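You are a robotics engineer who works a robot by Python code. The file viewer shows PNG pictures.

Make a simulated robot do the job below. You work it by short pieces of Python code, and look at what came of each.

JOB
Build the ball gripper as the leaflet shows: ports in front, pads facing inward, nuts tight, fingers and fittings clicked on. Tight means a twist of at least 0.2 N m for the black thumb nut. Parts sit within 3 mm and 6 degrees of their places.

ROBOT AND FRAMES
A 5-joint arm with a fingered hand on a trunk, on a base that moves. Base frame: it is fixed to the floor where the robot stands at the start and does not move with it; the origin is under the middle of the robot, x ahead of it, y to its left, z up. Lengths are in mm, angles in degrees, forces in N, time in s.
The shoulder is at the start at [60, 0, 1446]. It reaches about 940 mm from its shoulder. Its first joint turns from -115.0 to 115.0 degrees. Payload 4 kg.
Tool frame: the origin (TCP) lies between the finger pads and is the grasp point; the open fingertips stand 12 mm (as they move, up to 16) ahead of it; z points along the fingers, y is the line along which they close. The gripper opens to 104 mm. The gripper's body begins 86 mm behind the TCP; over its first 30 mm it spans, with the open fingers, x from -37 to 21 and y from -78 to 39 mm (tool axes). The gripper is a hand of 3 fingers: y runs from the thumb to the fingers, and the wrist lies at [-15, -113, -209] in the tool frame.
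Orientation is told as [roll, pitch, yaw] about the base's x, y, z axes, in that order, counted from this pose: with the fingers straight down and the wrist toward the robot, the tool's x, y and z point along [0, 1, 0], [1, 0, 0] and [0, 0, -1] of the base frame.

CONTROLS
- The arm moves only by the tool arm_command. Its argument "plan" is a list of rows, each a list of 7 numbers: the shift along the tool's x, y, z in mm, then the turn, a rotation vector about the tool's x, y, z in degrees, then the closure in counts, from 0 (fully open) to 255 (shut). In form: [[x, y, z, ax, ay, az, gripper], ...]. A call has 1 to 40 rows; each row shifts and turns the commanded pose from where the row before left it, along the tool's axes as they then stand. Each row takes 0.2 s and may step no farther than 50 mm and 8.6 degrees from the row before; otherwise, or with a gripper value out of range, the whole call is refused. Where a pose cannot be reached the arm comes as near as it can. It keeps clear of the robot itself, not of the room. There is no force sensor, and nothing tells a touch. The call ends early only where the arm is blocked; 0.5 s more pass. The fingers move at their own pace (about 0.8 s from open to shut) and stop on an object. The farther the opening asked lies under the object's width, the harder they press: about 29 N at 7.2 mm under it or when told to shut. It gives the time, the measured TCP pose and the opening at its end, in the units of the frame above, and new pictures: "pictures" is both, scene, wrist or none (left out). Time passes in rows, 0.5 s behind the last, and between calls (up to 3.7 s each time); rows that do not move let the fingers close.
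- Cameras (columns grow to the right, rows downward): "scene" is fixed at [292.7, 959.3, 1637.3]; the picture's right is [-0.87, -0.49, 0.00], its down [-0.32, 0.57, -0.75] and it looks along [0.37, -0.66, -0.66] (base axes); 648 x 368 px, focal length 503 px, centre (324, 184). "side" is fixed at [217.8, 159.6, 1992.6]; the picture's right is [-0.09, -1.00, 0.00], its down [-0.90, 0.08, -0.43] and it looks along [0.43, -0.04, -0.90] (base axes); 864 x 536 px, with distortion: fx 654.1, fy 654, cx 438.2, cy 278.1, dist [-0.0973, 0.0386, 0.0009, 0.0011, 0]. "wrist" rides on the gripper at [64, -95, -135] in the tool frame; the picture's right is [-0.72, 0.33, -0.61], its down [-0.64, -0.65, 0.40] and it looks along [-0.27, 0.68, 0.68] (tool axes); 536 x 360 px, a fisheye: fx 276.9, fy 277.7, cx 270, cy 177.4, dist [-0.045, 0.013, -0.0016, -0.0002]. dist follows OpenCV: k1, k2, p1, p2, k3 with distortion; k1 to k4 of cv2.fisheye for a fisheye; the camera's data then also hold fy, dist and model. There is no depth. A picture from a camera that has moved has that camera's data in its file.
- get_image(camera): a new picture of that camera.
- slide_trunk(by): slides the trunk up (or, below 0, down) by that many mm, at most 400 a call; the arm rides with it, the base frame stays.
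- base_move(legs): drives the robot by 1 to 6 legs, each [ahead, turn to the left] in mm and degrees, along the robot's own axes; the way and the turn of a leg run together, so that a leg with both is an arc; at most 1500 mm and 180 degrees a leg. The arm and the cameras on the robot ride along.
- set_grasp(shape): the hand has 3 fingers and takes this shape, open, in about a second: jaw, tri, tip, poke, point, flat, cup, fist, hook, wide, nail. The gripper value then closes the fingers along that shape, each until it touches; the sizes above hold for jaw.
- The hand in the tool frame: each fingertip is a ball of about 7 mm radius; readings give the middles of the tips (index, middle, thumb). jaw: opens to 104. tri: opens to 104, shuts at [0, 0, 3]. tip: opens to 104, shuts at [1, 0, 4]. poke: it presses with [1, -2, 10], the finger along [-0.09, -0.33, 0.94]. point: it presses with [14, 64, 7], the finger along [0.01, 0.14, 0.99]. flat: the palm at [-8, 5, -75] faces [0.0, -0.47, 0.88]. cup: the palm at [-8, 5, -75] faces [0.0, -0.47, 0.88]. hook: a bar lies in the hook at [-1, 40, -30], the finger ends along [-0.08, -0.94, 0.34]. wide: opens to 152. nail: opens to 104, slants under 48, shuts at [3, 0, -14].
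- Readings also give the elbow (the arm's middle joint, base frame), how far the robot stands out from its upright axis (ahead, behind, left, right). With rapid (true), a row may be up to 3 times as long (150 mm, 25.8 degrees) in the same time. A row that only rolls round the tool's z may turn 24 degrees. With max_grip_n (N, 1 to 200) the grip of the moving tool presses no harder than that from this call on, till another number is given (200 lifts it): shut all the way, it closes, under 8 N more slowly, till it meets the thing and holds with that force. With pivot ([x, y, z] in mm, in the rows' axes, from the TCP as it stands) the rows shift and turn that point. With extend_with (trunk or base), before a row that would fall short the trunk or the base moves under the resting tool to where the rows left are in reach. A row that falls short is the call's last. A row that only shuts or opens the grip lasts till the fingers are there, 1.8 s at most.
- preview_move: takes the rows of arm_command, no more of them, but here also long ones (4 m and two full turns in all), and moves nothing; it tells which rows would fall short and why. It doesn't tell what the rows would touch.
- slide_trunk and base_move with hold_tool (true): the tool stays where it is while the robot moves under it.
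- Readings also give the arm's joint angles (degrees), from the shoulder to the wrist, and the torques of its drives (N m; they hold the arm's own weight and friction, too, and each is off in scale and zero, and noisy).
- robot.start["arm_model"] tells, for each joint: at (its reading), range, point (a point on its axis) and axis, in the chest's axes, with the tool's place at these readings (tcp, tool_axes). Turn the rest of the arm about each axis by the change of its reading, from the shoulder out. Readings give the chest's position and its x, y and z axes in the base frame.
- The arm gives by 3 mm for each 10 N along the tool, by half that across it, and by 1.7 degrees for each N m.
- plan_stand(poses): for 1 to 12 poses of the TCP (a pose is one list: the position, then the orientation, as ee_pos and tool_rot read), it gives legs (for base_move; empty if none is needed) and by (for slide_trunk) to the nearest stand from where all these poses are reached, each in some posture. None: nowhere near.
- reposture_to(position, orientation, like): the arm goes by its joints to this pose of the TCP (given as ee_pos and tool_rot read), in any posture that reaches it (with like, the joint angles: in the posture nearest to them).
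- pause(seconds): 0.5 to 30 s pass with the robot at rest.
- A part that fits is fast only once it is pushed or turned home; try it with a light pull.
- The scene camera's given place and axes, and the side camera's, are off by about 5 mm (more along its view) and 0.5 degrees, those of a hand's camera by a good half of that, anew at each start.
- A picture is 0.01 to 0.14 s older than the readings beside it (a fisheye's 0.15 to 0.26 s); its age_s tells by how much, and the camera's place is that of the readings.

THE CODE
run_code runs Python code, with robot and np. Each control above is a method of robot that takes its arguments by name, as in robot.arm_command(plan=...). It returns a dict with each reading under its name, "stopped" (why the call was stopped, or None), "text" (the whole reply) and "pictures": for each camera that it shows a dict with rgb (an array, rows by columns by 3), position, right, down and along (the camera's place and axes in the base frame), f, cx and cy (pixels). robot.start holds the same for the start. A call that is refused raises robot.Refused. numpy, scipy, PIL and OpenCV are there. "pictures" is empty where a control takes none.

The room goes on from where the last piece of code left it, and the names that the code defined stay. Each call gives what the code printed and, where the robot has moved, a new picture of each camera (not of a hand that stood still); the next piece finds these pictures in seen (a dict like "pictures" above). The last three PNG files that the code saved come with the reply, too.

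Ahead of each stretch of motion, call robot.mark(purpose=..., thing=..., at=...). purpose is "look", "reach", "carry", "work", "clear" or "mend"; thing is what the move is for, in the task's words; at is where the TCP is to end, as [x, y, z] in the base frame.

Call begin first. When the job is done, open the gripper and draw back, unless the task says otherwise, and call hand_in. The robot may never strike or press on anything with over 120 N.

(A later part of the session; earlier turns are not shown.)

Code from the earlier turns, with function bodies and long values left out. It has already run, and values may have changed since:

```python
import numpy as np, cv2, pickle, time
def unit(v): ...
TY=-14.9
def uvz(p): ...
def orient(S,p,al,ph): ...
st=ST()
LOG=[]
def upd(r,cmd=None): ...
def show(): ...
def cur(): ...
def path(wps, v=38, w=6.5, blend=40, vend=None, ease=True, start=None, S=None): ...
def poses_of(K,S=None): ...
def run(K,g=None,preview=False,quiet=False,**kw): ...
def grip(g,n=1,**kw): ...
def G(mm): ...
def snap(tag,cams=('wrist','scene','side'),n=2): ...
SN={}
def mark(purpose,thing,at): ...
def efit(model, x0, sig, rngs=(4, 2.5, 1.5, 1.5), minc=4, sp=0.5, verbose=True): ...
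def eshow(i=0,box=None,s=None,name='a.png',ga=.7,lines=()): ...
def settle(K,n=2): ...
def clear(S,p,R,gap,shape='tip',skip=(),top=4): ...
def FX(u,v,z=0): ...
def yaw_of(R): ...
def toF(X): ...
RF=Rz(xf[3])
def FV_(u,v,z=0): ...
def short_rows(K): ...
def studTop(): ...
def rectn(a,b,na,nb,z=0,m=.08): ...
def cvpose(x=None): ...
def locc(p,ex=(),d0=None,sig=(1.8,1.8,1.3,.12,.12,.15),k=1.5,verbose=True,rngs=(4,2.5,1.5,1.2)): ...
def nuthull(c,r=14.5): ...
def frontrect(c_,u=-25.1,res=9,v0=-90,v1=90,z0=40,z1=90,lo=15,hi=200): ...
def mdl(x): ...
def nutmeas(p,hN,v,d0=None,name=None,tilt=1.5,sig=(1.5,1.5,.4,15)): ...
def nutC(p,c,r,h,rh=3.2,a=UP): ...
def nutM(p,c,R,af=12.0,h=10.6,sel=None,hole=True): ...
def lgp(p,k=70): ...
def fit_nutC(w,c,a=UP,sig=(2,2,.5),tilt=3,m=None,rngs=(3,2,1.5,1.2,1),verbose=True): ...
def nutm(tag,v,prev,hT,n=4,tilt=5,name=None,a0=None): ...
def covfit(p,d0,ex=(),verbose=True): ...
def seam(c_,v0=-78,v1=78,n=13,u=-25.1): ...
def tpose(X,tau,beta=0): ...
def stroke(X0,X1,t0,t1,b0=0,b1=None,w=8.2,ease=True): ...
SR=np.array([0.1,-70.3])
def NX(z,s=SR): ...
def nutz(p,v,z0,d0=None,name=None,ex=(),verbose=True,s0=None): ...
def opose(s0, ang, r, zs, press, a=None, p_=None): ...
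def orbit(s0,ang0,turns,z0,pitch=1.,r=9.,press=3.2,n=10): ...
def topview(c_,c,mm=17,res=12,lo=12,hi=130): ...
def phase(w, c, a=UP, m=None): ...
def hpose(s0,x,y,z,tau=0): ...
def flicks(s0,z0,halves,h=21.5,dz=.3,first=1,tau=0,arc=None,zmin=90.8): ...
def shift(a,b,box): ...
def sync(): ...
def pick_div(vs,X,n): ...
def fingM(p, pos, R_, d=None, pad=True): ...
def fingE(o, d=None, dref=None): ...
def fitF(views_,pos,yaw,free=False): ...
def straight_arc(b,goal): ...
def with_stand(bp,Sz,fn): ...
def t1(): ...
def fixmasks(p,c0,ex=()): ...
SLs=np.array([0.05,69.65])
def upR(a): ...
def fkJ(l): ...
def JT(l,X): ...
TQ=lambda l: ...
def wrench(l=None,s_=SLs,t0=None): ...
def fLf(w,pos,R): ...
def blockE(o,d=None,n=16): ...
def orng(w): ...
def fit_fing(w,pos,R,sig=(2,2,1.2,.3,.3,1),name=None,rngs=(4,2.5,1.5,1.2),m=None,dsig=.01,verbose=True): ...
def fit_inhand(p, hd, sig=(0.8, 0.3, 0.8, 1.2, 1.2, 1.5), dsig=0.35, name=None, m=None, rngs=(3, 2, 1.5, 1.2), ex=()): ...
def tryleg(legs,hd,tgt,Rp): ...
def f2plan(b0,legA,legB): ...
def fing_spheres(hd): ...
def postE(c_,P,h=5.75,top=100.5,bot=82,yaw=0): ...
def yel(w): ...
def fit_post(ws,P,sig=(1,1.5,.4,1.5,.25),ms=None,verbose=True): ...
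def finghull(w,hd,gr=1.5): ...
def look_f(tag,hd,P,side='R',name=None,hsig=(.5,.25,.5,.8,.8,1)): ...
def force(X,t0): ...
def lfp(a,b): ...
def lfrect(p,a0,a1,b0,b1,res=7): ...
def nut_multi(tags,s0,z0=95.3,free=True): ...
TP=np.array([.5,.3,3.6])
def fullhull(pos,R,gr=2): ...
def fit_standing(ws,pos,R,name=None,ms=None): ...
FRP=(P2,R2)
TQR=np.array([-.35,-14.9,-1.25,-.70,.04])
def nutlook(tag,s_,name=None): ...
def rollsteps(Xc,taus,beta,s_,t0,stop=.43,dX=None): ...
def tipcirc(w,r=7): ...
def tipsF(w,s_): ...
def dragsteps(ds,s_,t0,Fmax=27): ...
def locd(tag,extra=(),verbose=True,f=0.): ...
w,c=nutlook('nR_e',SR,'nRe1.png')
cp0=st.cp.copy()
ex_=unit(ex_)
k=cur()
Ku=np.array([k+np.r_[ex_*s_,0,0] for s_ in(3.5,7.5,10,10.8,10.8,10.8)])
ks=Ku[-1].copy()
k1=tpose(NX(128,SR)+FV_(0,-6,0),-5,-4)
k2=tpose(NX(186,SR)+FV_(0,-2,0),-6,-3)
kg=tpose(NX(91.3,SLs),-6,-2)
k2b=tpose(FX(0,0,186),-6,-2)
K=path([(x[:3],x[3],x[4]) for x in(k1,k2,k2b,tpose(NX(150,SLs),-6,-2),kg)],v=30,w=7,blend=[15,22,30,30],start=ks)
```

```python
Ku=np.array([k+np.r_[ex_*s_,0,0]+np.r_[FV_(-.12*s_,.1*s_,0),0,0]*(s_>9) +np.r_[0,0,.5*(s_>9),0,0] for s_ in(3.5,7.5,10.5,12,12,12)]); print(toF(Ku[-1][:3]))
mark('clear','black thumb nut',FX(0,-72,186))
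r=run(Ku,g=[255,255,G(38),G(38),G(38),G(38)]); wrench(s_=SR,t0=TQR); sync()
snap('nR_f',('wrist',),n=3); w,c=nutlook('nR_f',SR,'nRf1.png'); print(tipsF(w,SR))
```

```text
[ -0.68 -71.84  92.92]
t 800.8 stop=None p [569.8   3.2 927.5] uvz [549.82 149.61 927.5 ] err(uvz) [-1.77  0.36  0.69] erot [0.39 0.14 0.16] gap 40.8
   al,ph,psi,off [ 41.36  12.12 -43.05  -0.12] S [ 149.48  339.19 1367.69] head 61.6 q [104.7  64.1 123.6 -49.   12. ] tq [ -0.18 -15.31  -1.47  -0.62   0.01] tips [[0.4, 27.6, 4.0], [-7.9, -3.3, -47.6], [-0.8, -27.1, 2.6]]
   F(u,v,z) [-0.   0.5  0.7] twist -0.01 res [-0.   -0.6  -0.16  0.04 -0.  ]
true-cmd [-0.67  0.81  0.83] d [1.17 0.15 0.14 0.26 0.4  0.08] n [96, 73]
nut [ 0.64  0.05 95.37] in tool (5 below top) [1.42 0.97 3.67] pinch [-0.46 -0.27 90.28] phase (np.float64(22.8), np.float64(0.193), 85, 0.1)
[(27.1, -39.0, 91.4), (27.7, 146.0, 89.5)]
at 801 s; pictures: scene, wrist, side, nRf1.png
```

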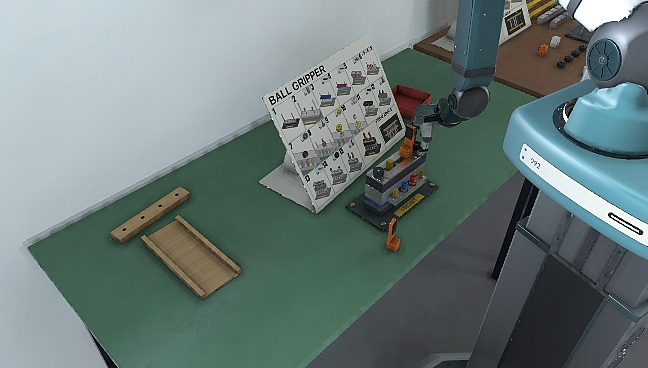

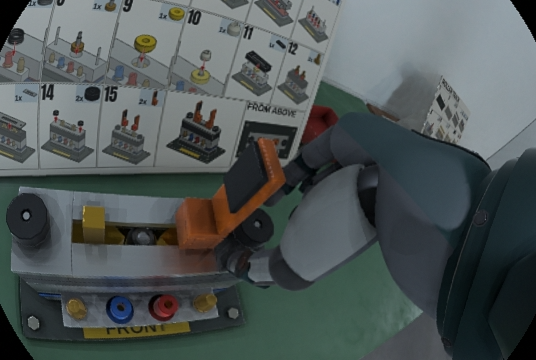

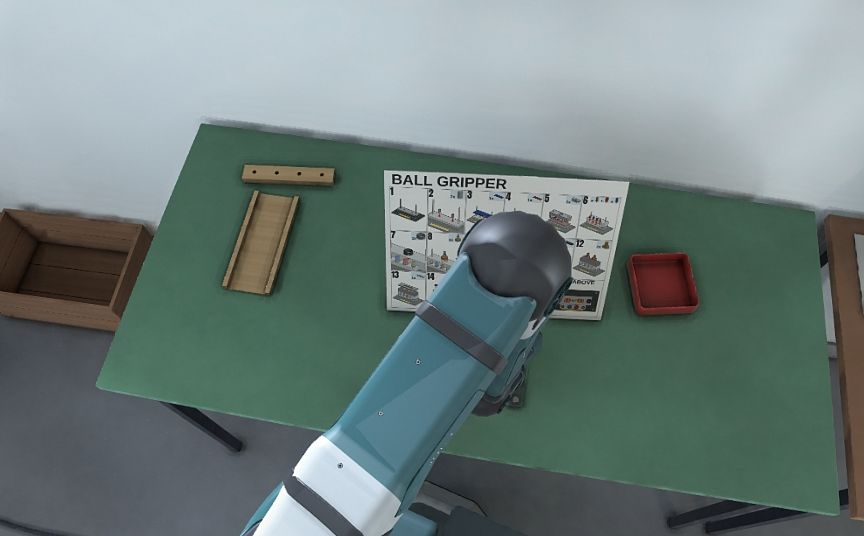

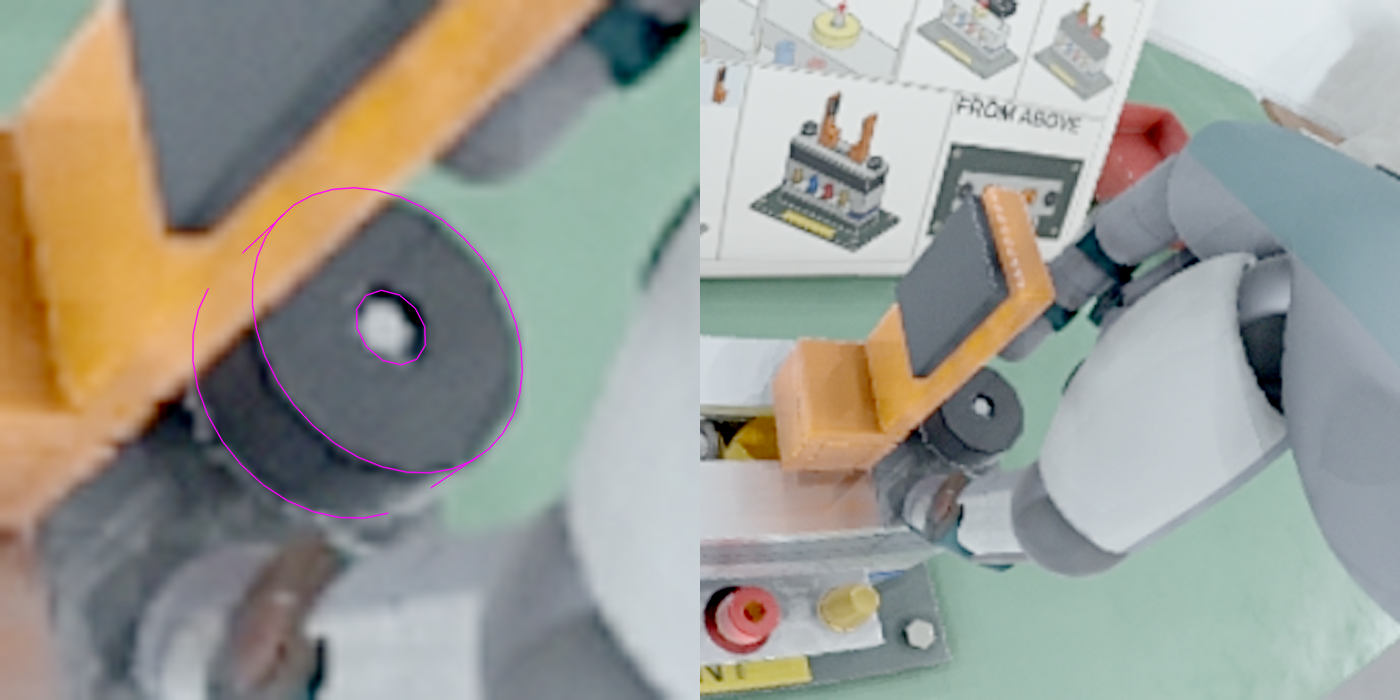

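```python
K=path([(x[:3],x[3],x[4]) for x in(k1,k2,k2b,tpose(NX(150,SLs),-6,-2),kg)],v=30,w=7,blend=[15,22,30,30])
print([clear(st.S,p_,R_,38,'tip',('table','stack'),1)[0] for p_,R_ in poses_of(K)])
mark('mend','black thumb nut',kg[:3])
K=settle(K,2)
r=run(K,g=[G(38)]*(len(K)-5)+[G(35)]*5)
TQL=np.array([-.35,-14.6,-1.1,-.70,.04]); wrench(s_=SLs,t0=TQL)
snap('nL_g',('wrist',),n=3); w,c=nutlook('nL_g',SLs,'nLg1.png')
```

```text
[[(0.8, 'nutR', 'thumb')], [(4.2, 'nutR', 'thumb')], [(10.9, 'fRblade', 'thumb')], [(17.0, 'fRblade', 'thumb')], [(17.8, 'fRblade', 'thumb')], [(18.0, 'fRblade', 'thumb')], [(19.0, 'fRblade', 'thumb')], [(26.3, 'fRblade', 'index')], [(46.0, 'fRblade', 'index')], [(54.9, 'postL', 'thumb')], [(37.7, 'nutL', 'thumb')], [(15.2, 'nutL', 'thumb')], [(5.7, 'nutL', 'index')], [(5.5, 'nutL', 'index')]]
t 804.1 stop=None p [608.7 140.2 927.6] uvz [552.18 292.   927.6 ] err(uvz) [0.39 1.87 0.1 ] erot [-0.1   0.    0.18] gap 32.2
   al,ph,psi,off [ 39.41  -9.37 -22.74  -0.21] S [ 149.4   339.07 1367.7 ] head 61.6 q [ 84.7  62.9 128.5 -50.7  -9.5] tq [ -0.79 -14.86  -0.76  -0.66   0.05] tips [[0.2, 25.2, 3.5], [-8.8, -2.8, -47.2], [0.5, -25.5, 2.6]]
   F(u,v,z) [ 0.7 -1.1 -1.2] twist -0.04 res [ 0.   -0.14 -0.04  0.01  0.  ]
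true-cmd [1.04 1.2  1.65] d [ 0.45 -0.81  1.56  0.24  0.33 -0.11] n [51, 92]
nut [ 0.33  0.48 95.75] in tool (5 below top) [ 0.35 -0.41  4.5 ] pinch [ 1.01  0.71 91.65] phase (np.float64(22.7), np.float64(0.197), 90, 0.168)
at 804 s; pictures: scene, wrist, side, nLg1.png
```

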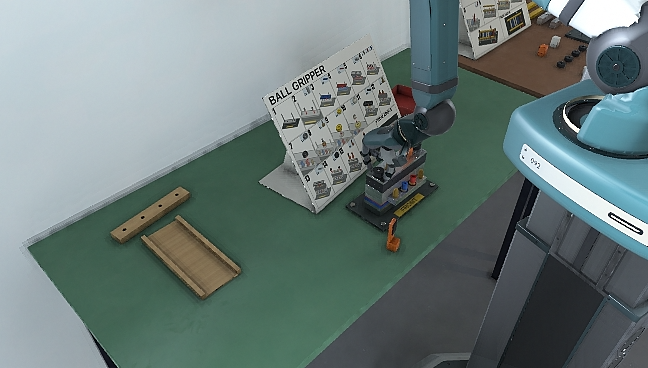

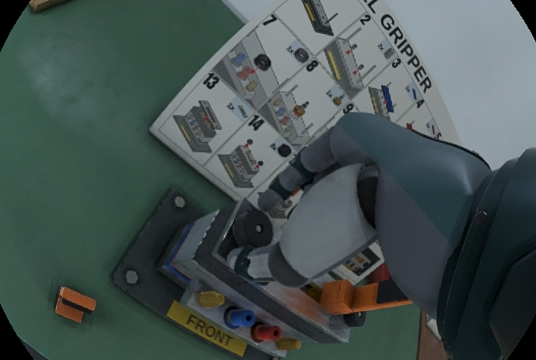

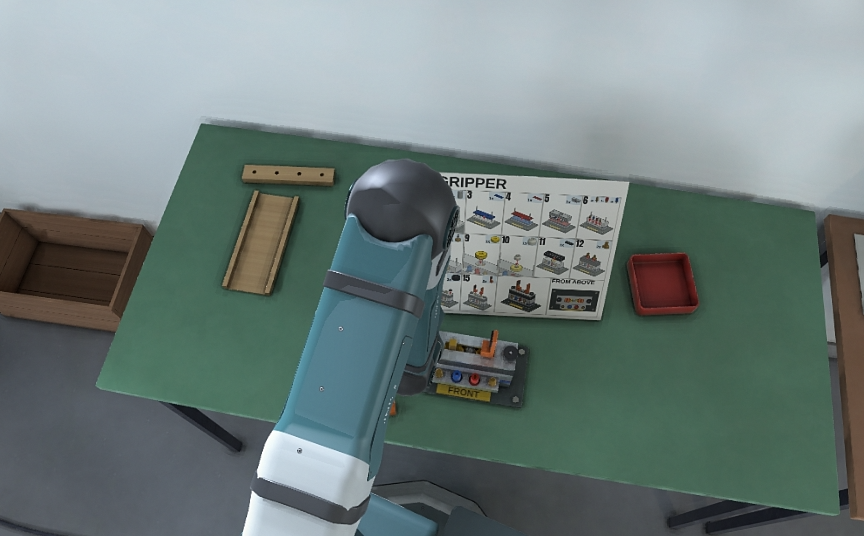

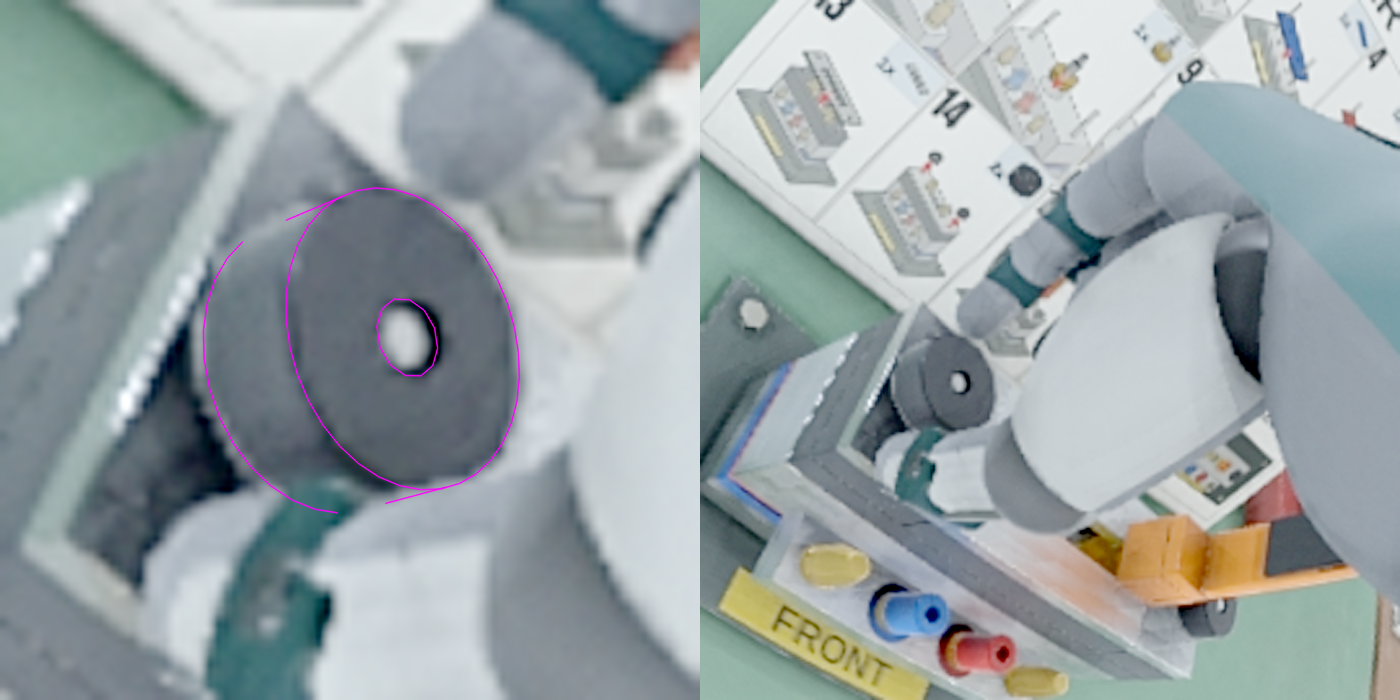

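```python
k=cur(); k[:3]+=FV_(-.5,-.2,-1.1)
mark('work','black thumb nut',k[:3])
r=run(np.array([k]),g=[G(30)],quiet=True,max_grip_n=200); print(st.gap,st.tips.tolist(),st.tq); r=grip(255); wrench(s_=SLs,t0=TQL); sync()
k=cur(); Xc=k[:3]+orient(st.S,k[:3],k[3],k[4])[0]@TP
kk=tpose(Xc,1,-2); ex_=orient(st.S,kk[:3],kk[3],kk[4])[0][:,0]; ex_[2]=0; ex_=unit(ex_)
K=np.array([tpose(Xc-ex_*d,t,-2) for d,t in((1.5,-5),(3.2,-2.5),(4.8,0),(6,2.5))])
r=run(settle(K,1)); x=wrench(s_=SLs,t0=TQL); print('Fx',(RF@x[:3])@ex_)
snap('nL_h',('wrist',),n=3); w,c=nutlook('nL_h',SLs,'nLh2.png'); print(tipsF(w,SLs))
```

```text
28.4 [[1.7, 21.4, 4.1], [-9.4, -3.4, -47.4], [-0.5, -21.6, 2.9]] [ -0.22 -14.38   0.61  -0.87   0.14  -0.54   0.03]
t 806.2 stop=None p [609.2 138.  926. ] uvz [553.23 290.01 926.  ] err(uvz) [ 1.94  0.07 -0.4 ] erot [-0.11  0.    0.22] gap 14.5
   al,ph,psi,off [ 39.41  -9.63 -23.08   0.  ] S [ 149.55  338.91 1367.71] head 61.6 q [ 84.8  63.  128.4 -50.7  -9.6] tq [ -0.76 -15.6   -0.73  -0.94   0.13] tips [[0.8, 12.9, 2.6], [-8.9, -2.8, -52.9], [-1.7, -15.1, 1.5]]
   F(u,v,z) [ 1.1 -1.2 -4.1] twist 0.04 res [-0.    0.11  0.03 -0.01 -0.  ]
t 807.4 stop=None p [608.2 138.1 926.7] uvz [552.24 289.84 926.7 ] err(uvz) [2.18 6.23 0.35] erot [-0.07 -0.29  0.52] gap 14.4
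   al,ph,psi,off [ 39.37   4.03 -24.64  -0.07] S [ 151.65  341.03 1366.93] head 61.7 q [ 86.3  63.4 128.7 -51.4   4.1] tq [  3.66 -12.69   1.21   0.19  -0.19] tips [[1.4, 14.0, 3.9], [-8.0, -2.3, -59.3], [-3.6, -14.5, 1.8]]
   F(u,v,z) [5.6 8.7 0.3] twist 0.23 res [-0.   -0.04 -0.01  0.   -0.  ]
Fx 9.58429561987265
true-cmd [2.76 5.8  1.87] d [ 0.45 -0.57  1.52 -0.47  0.86  1.75] n [47, 109]
nut [-0.05 -0.22 95.79] in tool (5 below top) [ 0.86 -0.95  3.54] pinch [ 1.11 -0.82 90.76] phase (np.float64(22.7), np.float64(0.05), 57, 0.099)
[(15.0, -10.0, 90.9), (14.4, -172.0, 92.0)]
at 807 s; pictures: scene, wrist, side, nLh2.png
```

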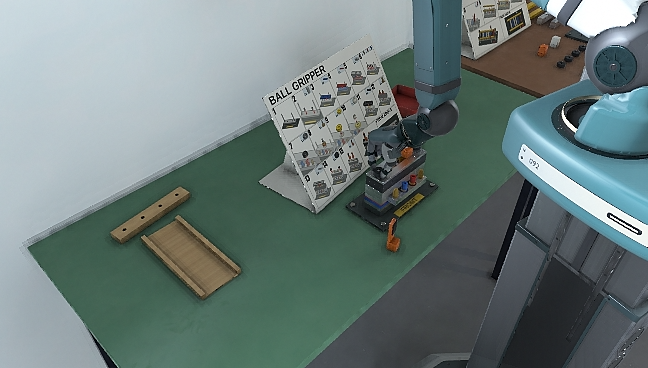

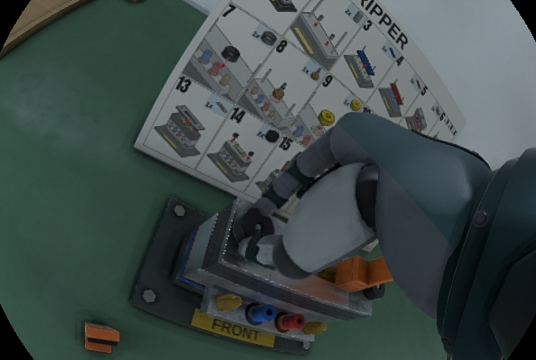

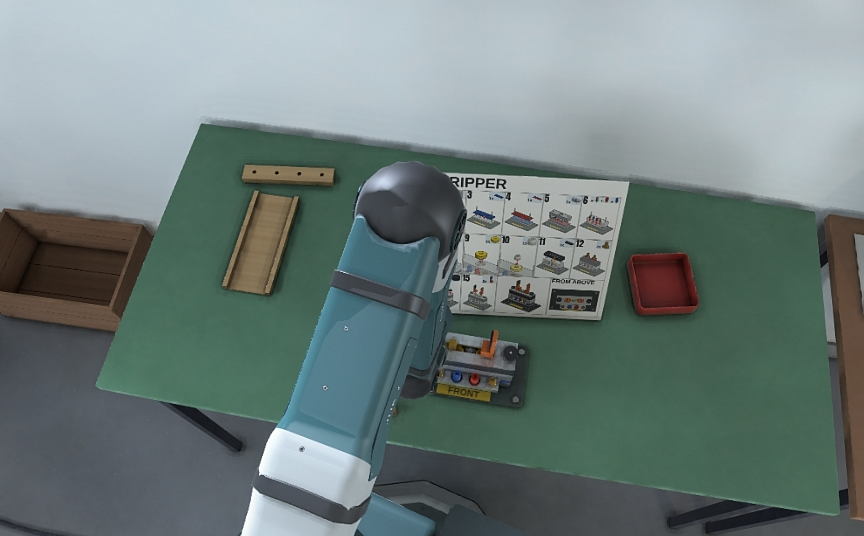

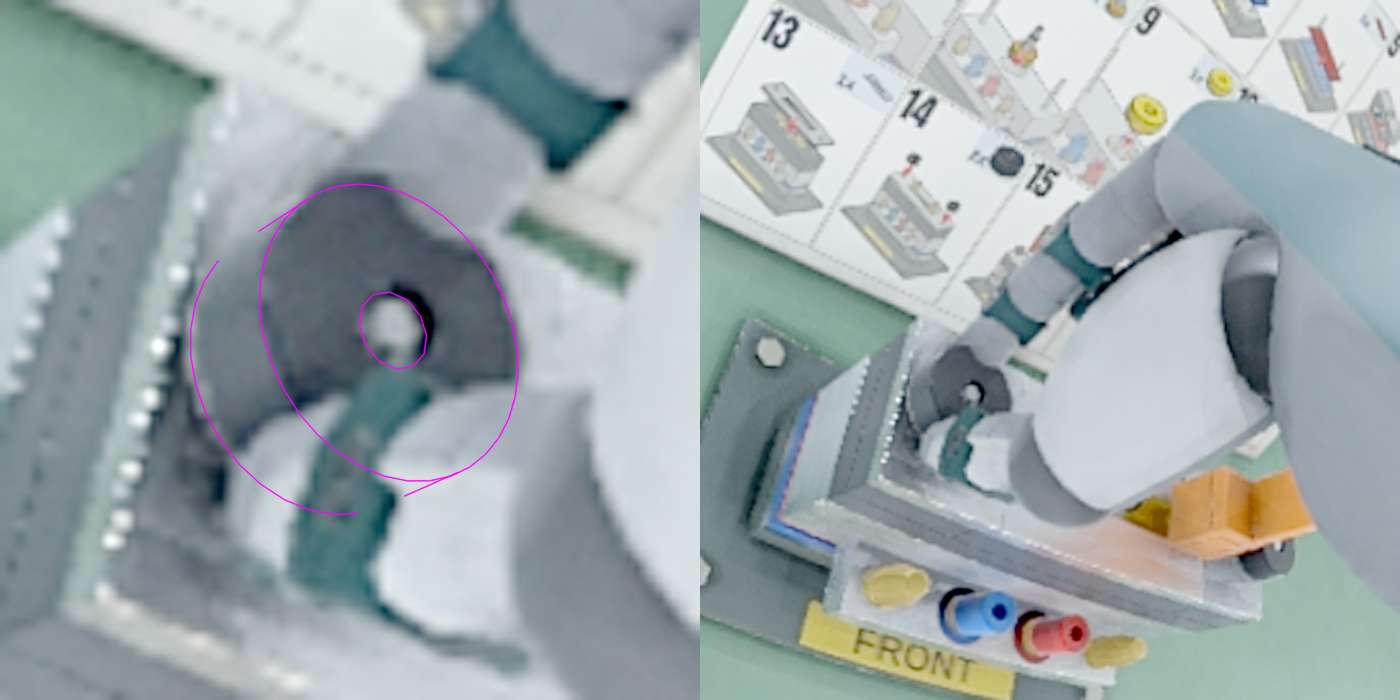

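```python
sync(); dcur,tcur=6.,2.5
Xc2=cur()[:3]+orient(st.S,cur()[:3],cur()[3],cur()[4])[0]@TP; print(toF(Xc2),toF(Xc-ex_*dcur))
def tighten(steps_,X0,beta,s_,t0):
    X=X0.copy()
    for d,t in steps_:
        kk=tpose(X,t,beta); e_=orient(st.S,kk[:3],kk[3],kk[4])[0][:,0]; e_[2]=0; e_=unit(e_); X=X-e_*d
        r=run(np.array([tpose(X,t,beta)]),quiet=True); l=LOG[-1]
        print('tau',t,'gap',st.gap,'tq',TQ(l),'tips',st.tips[[0,2]].tolist(),end=' '); x=wrench(s_=s_,t0=t0); Fx=(RF@x[:3])@e_; print('      Fx %.1f'%Fx)
        if r['stopped'] or Fx>33 or x[3]>.5 or st.tips[0,0]>6.5 or st.tips[2,0]<-9 or st.tips[:,2][[0,2]].min()<-1.5: break
    return X,t
Xc2,tcur=tighten([(2.2,4.5),(2.2,6.5),(2.2,8)],Xc2,-2,SLs,TQL)
snap('nL_i',('wrist',),n=3); w,c=nutlook('nL_i',SLs,'nLi1.png'); print(tipsF(w,SLs))
```

```text
re-anchored [ 0.03  0.66 -0.34]
[-1.53 63.7  88.56] [-1.55 63.06 88.9 ]
tau 4.5 gap 14.0 tq [ -2.62 -14.76   0.7   -0.44   0.29] tips [[1.1, 12.2, 3.8], [1.2, -12.4, 2.1]]    F(u,v,z) [ 2.8 -6.2 -4.5] twist 0.09 res [ 0.   -0.1  -0.02  0.01  0.  ]
      Fx -5.1
tau 6.5 gap 14.0 tq [ -0.78 -14.13   0.8   -0.46   0.18] tips [[1.1, 12.2, 3.8], [1.2, -12.4, 2.1]]    F(u,v,z) [ 3.5 -1.9 -4.1] twist 0.15 res [-0.    0.43  0.1  -0.03 -0.  ]
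      Fx -0.6
tau 8 gap 10.6 tq [ -6.87 -14.04   0.76  -0.12   0.45] tips [[2.5, 5.1, 1.4], [-1.1, 3.0, -4.4]]    F(u,v,z) [  0.3 -16.1  -1.7] twist -0.03 res [ 0.   -0.43 -0.09  0.03  0.  ]
      Fx -14.9
true-cmd [ 0.27 -3.32  1.73] d [ 0.06 -0.47  0.75  0.34  0.62  0.12] n [39, 96]
nut [ 0.57  0.41 95.88] in tool (5 below top) [16.69 -1.9   5.19] pinch [ -3.5  -15.49  90.28] phase (np.float64(17.9), np.float64(0.104), 118, 0.125)
[(15.8, -84.0, 92.8), (19.1, -97.0, 98.0)]
at 809 s; pictures: scene, wrist, side, nLi1.png
```

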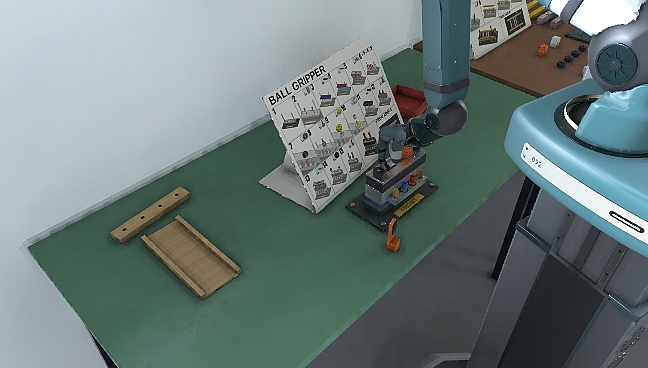

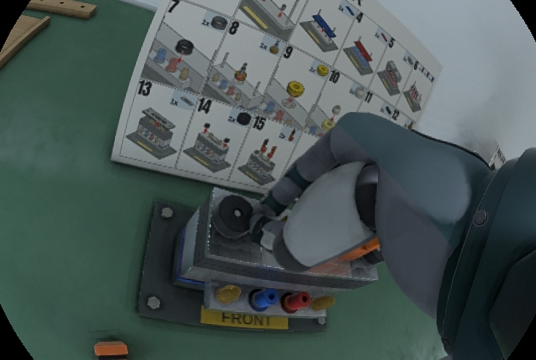

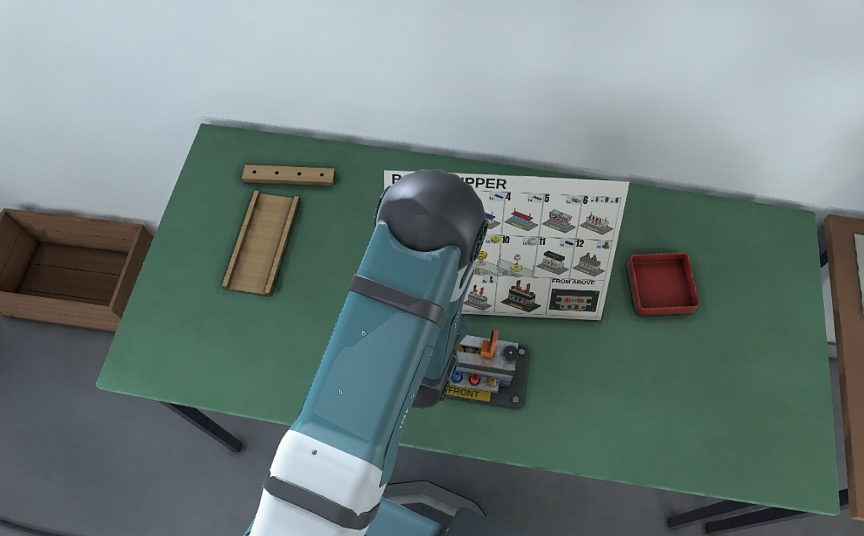

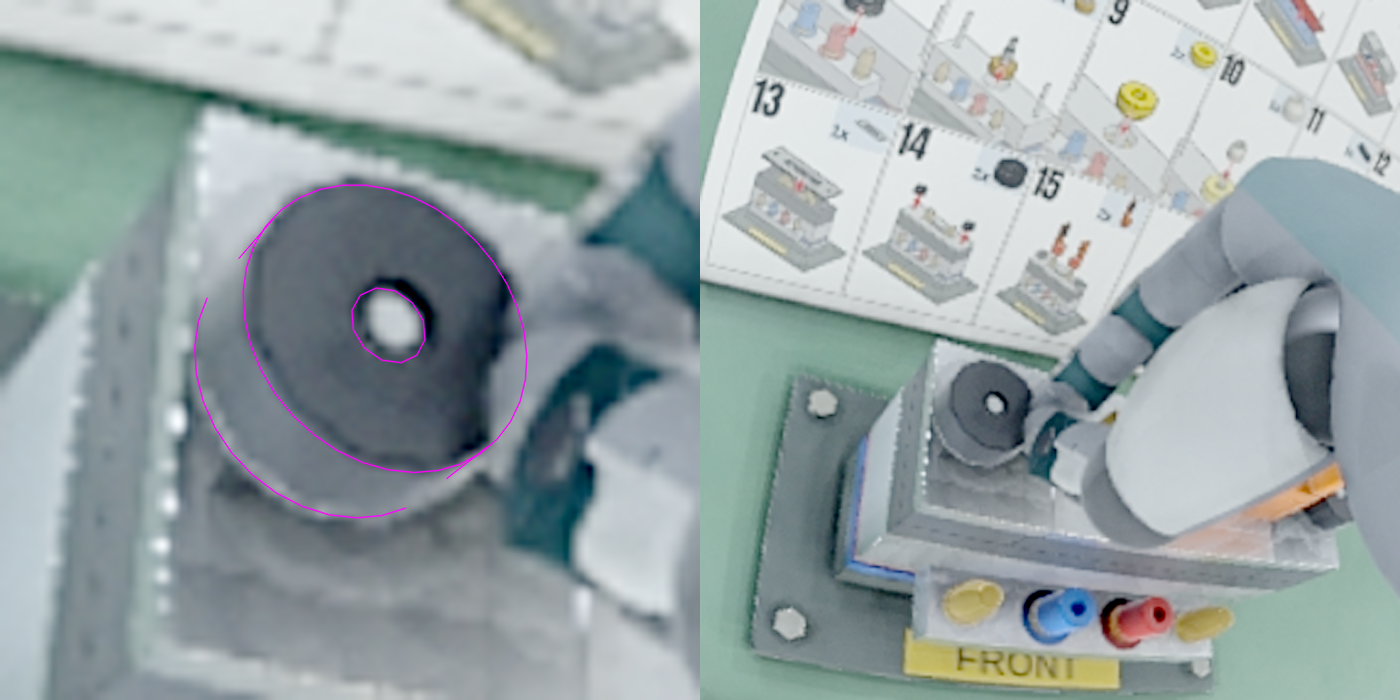

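```python
cp0=st.cp.copy(); sync(); print(toF(cp0),toF(st.cp),toF(w['tp']))
k=cur(); ku=k.copy(); ku[:3]=w['tp']-FV_(0,1.3,1.3)
BIAS=np.array([.5,.7,1.5]); kg=tpose(NX(90.6,SLs),0,-4)
mark('mend','black thumb nut',kg[:3])
K0=np.array([ku]*5); K1=path([(kg[:3]+[0,0,.8],kg[3],kg[4]),(kg[:3],kg[3],kg[4])],v=7,start=ku,blend=2)
print([clear(st.S,p_,R_,36,'tip',('table','stack'),2)[0] for p_,R_ in poses_of(np.vstack([ku,K1]))])
K=settle(np.vstack([K0,K1]),2)
r=run(K,g=[255,255]+[G(37)]*(len(K)-5)+[G(34)]*3); wrench(s_=SLs,t0=TQL); sync()
snap('nL_j',('wrist',),n=4); w,c=nutlook('nL_j',SLs,'nLj1.png'); print(tipsF(w,SLs),yaw_of(w['tR'])-TY)
```

```text
re-anchored [-0.36 -0.48  0.09]
[-4.44 56.7  92.04] [-4.8  56.22 92.14] [-4.17 53.39 93.77]
[[(6.5, 'nutL', 'thumb'), (7.3, 'postL', 'index')], [(5.4, 'nutL', 'index'), (9.6, 'postL', 'index')], [(2.3, 'nutL', 'index'), (14.8, 'postL', 'index')], [(2.6, 'nutL', 'index'), (20.6, 'postL', 'index')], [(3.4, 'nutL', 'index'), (24.6, 'postL', 'index')], [(3.7, 'nutL', 'index'), (26.0, 'postL', 'index')]]
t 812.7 stop=None p [608.2 138.4 927.4] uvz [552.16 290.13 927.4 ] err(uvz) [1.06 0.5  0.85] erot [-0.2   0.03 -0.11] gap 32.1
   al,ph,psi,off [ 41.    -0.09 -23.86  -0.19] S [ 149.5  339.1 1366.7] head 61.6 q [ 85.7  63.9 129.1 -53.9  -0.2] tq [ -0.14 -14.11  -0.47  -0.73   0.05] tips [[0.6, 24.5, 4.1], [-8.4, -3.9, -46.6], [0.4, -24.7, 3.3]]
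   F(u,v,z) [ 1.2  0.3 -1.7] twist 0.03 res [-0.    0.68  0.15 -0.04 -0.  ]
re-anchored [-0.46 -0.31  0.4 ]
true-cmd [2.04 1.64 1.38] d [0.72 0.67 0.93 0.21 0.37 0.11] n [37, 102]
nut [ 0.22  0.51 95.62] in tool (5 below top) [ 0.26 -0.53  3.81] pinch [ 1.06  0.62 90.87] phase (np.float64(21.1), np.float64(0.176), 94, 0.159)
[(25.1, -7.0, 91.9), (24.0, 169.0, 89.6)] -8.889616031340227
at 813 s; pictures: scene, wrist, side, nLj1.png
```

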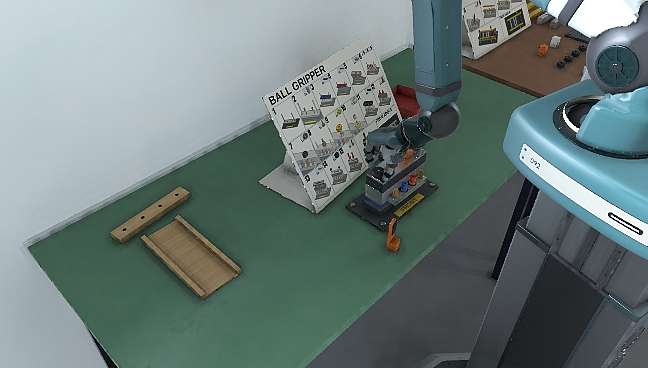

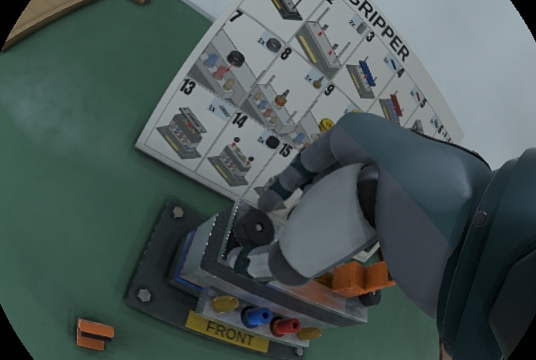

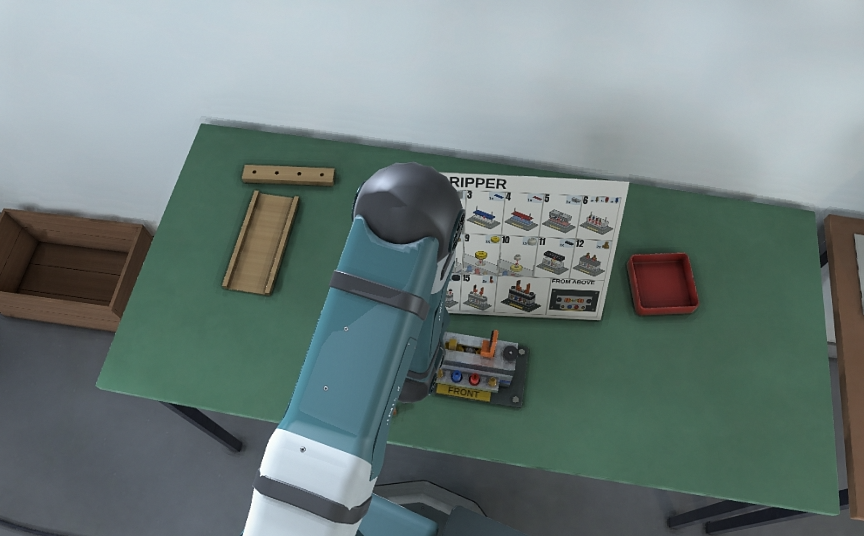

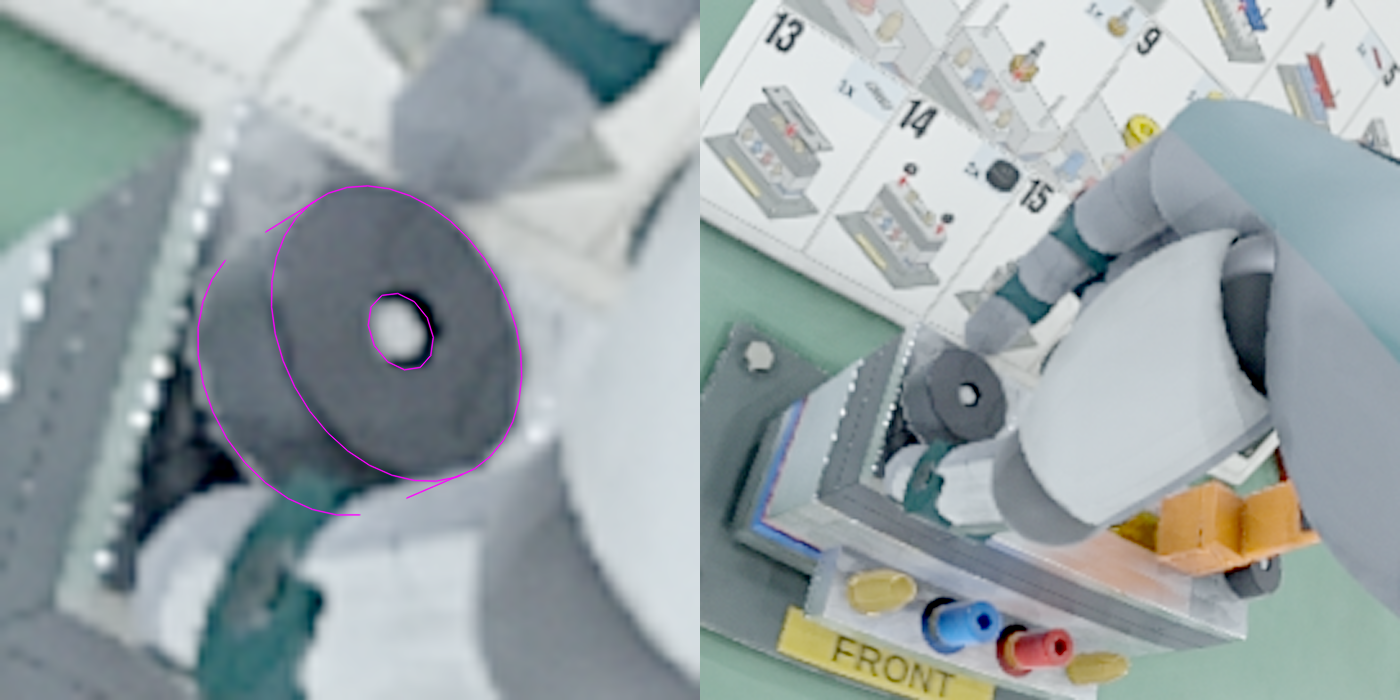

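```python
k=cur(); k[:3]+=FV_(-.4,0,-.7)
mark('work','black thumb nut',k[:3])
r=run(np.array([k]),g=[G(28)],quiet=True,max_grip_n=200); print(st.gap,st.tips.tolist(),st.tq)
r=grip(255); wrench(s_=SLs,t0=TQL)
for i in range(2):
    if st.tips[0,1]-st.tips[2,1]<25.8: break
    r=robot.pause(seconds=1.0); upd(r); print(st.r['clock'],st.gap,st.tips.tolist(),st.tq)
sync()
snap('nL_k',('wrist',),n=3); w,c=nutlook('nL_k',SLs,'nLk1.png'); print(tipsF(w,SLs))
```

```text
28.8 [[1.1, 17.0, 2.5], [-8.6, -4.0, -48.6], [0.1, -17.2, 2.1]] [ -0.64 -14.29   0.55  -0.58   0.15  -0.7    0.08]
t 814.2 stop=None p [606.1 139.5 926.9] uvz [549.85 290.66 926.9 ] err(uvz) [-0.39  1.33  0.65] erot [ 0.15  0.08 -0.07] gap 22.5
   al,ph,psi,off [ 40.9   -0.08 -23.93  -0.06] S [ 149.56  339.22 1366.69] head 61.6 q [ 85.6  64.1 129.1 -54.1  -0.2] tq [ -0.12 -14.22  -0.45  -0.49   0.02] tips [[0.5, 14.7, 2.5], [-8.7, -4.3, -57.2], [-1.6, -16.0, 2.5]]
   F(u,v,z) [ 1.3  0.4 -0.3] twist 0.02 res [-0.   -0.03 -0.01  0.   -0.  ]
815.2 22.3 [[0.2, 16.9, 3.8], [-9.4, -2.6, -57.4], [-1.8, -16.5, 1.2]] [ -0.03 -14.15   0.33  -0.31   0.12  -0.76   0.1 ]
816.2 21.8 [[0.2, 16.9, 3.8], [-9.4, -2.6, -57.4], [-1.8, -16.5, 1.2]] [ -0.46 -14.61   0.17  -0.86   0.16  -0.74   0.15]
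true-cmd [0.55 2.6  1.1 ] d [ 1.44  0.88  0.55  0.12  0.35 -0.05] n [38, 104]
nut [ 0.18  0.58 95.08] in tool (5 below top) [-0.34  1.47  3.49] pinch [-0.84  1.59 89.89] phase (np.float64(22.5), np.float64(0.103), 43, 0.147)
[(15.5, -5.0, 90.7), (18.0, 174.0, 91.3)]
at 816 s; pictures: scene, wrist, side, nLk1.png
```

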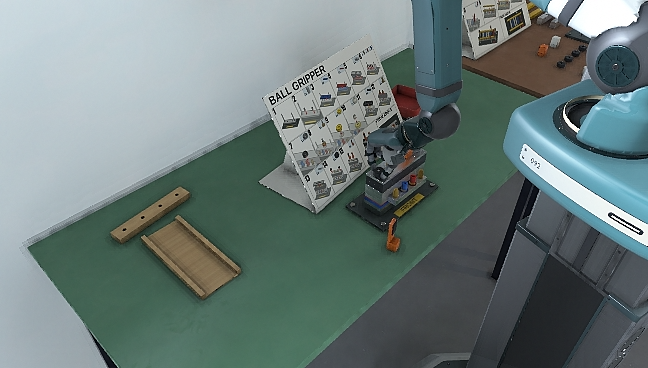

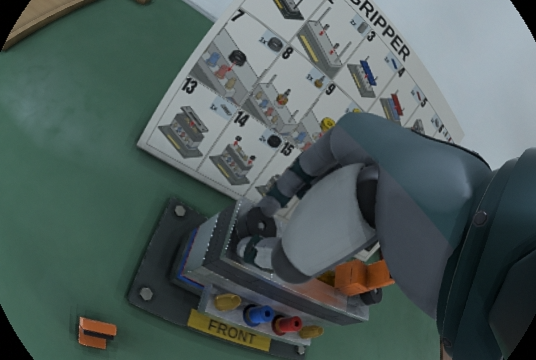

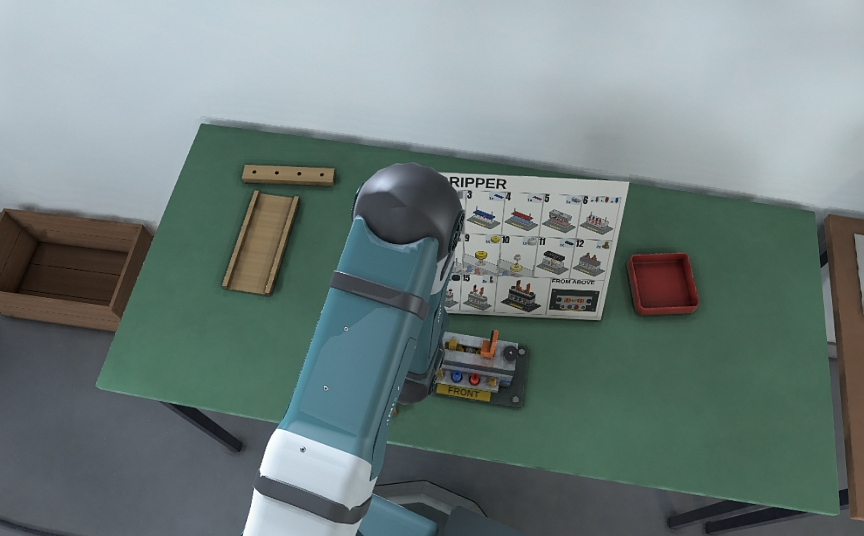

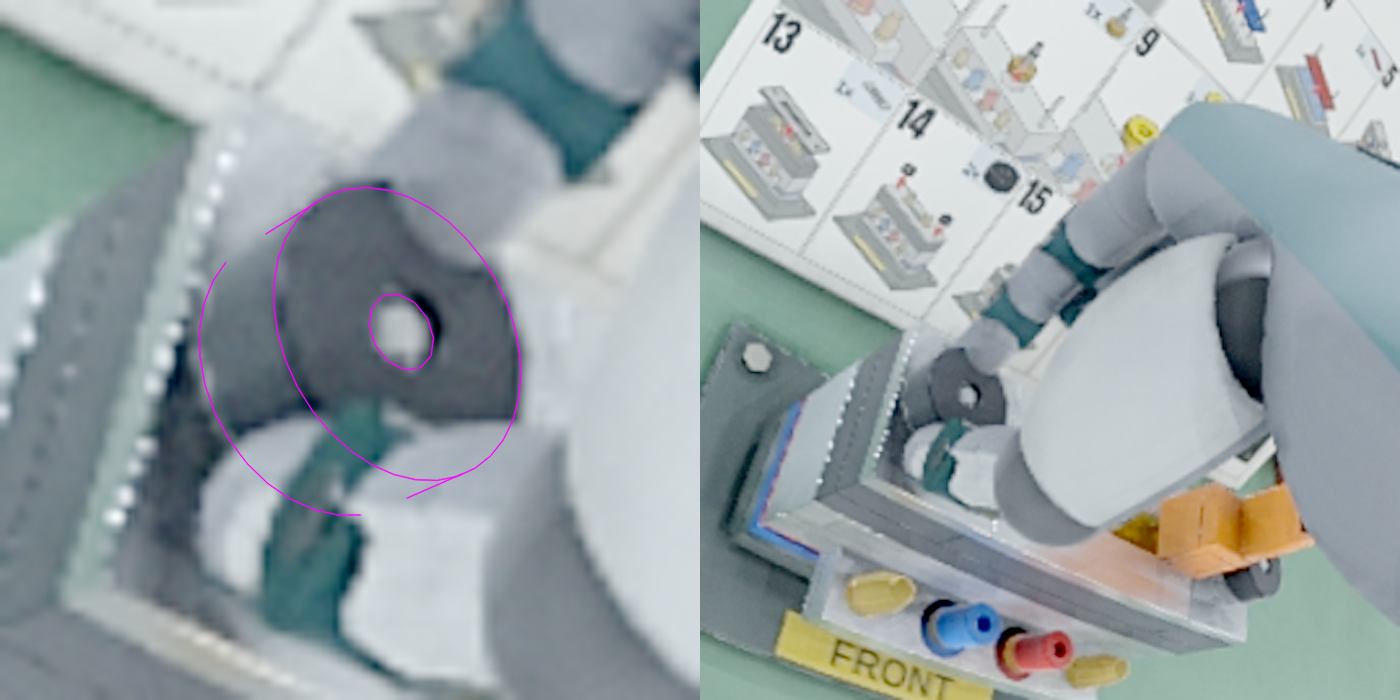

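```python
k=cur(); Xc=k[:3]+orient(st.S,k[:3],k[3],k[4])[0]@TP; print(toF(Xc))
Xc,tcur=tighten([(1.0,3),(.7,6),(.7,9)],Xc,-4,SLs,TQL)
snap('nL_l',('wrist',),n=3); w,c=nutlook('nL_l',SLs,'nLl1.png'); print(tipsF(w,SLs),yaw_of(w['tR'])-TY)
```

```text
[-1.31 68.63 88.79]
tau 3 gap 20.8 tq [  2.71 -13.87   0.16  -0.38  -0.1 ] tips [[-0.5, 14.9, 2.5], [3.6, -15.2, 1.9]]    F(u,v,z) [ 3.5  6.7 -1.2] twist 0.18 res [ 0.    0.15  0.03 -0.01  0.  ]
      Fx 7.3
tau 6 gap 20.6 tq [  4.65 -13.52   0.48  -0.33  -0.24] tips [[0.6, 14.0, 2.4], [4.9, -12.4, 1.0]]    F(u,v,z) [ 5.  11.3 -1.5] twist 0.18 res [ 0.    0.37  0.06 -0.02  0.  ]
      Fx 12.3
tau 9 gap 17.3 tq [  6.09 -12.39   1.56  -0.02  -0.35] tips [[0.3, 13.2, 3.6], [4.1, -12.7, 1.8]]    F(u,v,z) [ 7.6 14.5 -1.8] twist 0.21 res [ 0.    0.77  0.12 -0.04  0.  ]
      Fx 16.3
true-cmd [3.13 4.76 1.86] d [ 1.06 -0.03  1.78  0.    0.89  1.21] n [33, 106]
nut [ 0.07 -0.36 96.04] in tool (5 below top) [-1.45  0.06  2.88] pinch [ 1.02  1.46 90.64] phase (np.float64(13.4), np.float64(0.217), 33, 0.084)
[(13.4, -14.0, 91.4), (13.6, 138.0, 92.2)] -20.155326257058015
at 818 s; pictures: scene, wrist, side, nLl1.png
```

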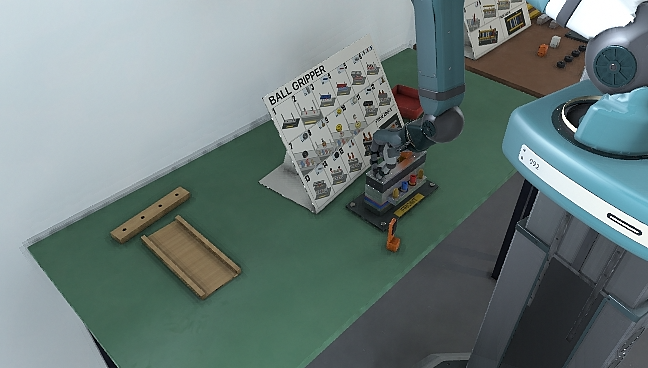

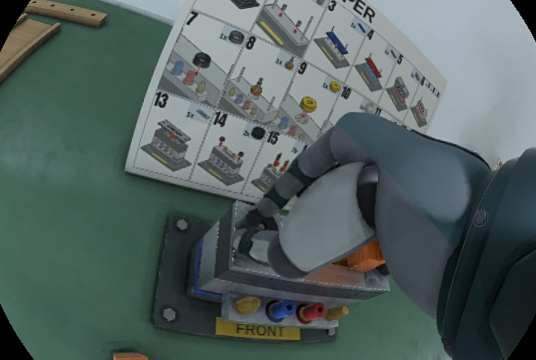

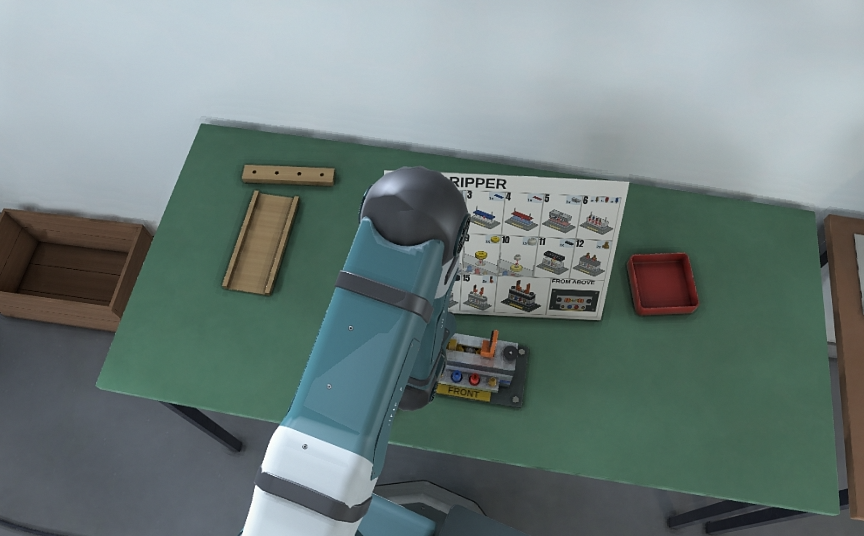

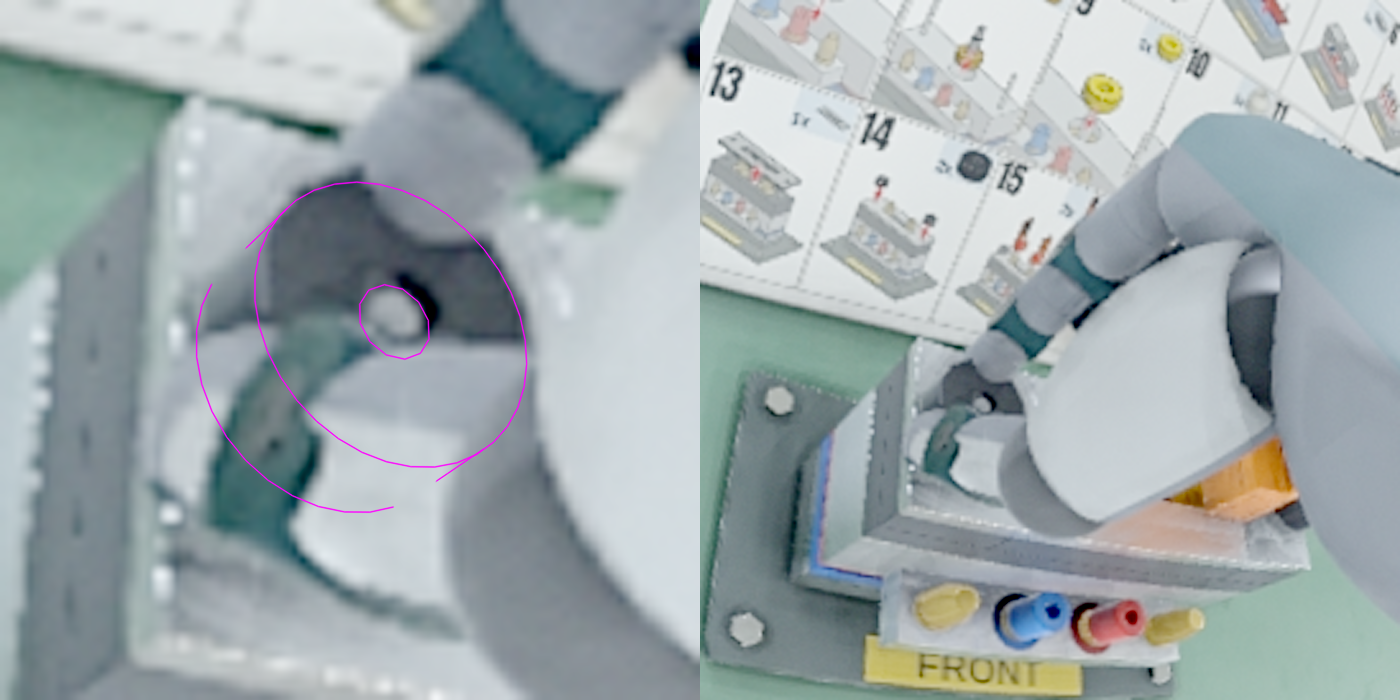

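```python
Xc,tcur=tighten([(.5,12),(.5,15)],Xc,-4,SLs,TQL)
snap('nL_m',('wrist',),n=3); w,c=nutlook('nL_m',SLs,'nLm1.png'); print(tipsF(w,SLs),yaw_of(w['tR'])-TY)
```

```text
tau 12 gap 17.5 tq [  7.22 -12.55   1.35  -0.1   -0.45] tips [[0.3, 13.2, 3.6], [2.5, -14.0, 2.1]]    F(u,v,z) [ 7.9 17.4 -1.8] twist 0.16 res [ 0.    0.75  0.1  -0.04  0.  ]
      Fx 19.1
tau 15 gap 14.8 tq [  7.43 -10.92   3.28   0.53  -0.53] tips [[1.1, 10.9, 3.0], [4.6, -13.0, 2.7]]    F(u,v,z) [11.7 17.5 -2.1] twist 0.16 res [ 0.    0.89  0.09 -0.05  0.  ]
      Fx 20.9
true-cmd [5.37 5.88 0.58] d [ 0.25 -0.09  0.37  0.16  0.7   0.39] n [23, 96]
nut [ 0.04 -0.1  95.61] in tool (5 below top) [-1.97 -1.21  1.55] pinch [ 2.83  1.7  89.37] phase (np.float64(10.2), np.float64(0.083), 27, 0.036)
[(12.6, -14.0, 90.7), (13.4, 122.0, 90.5)] -28.486321075389554
at 819 s; pictures: scene, wrist, side, nLm1.png
```

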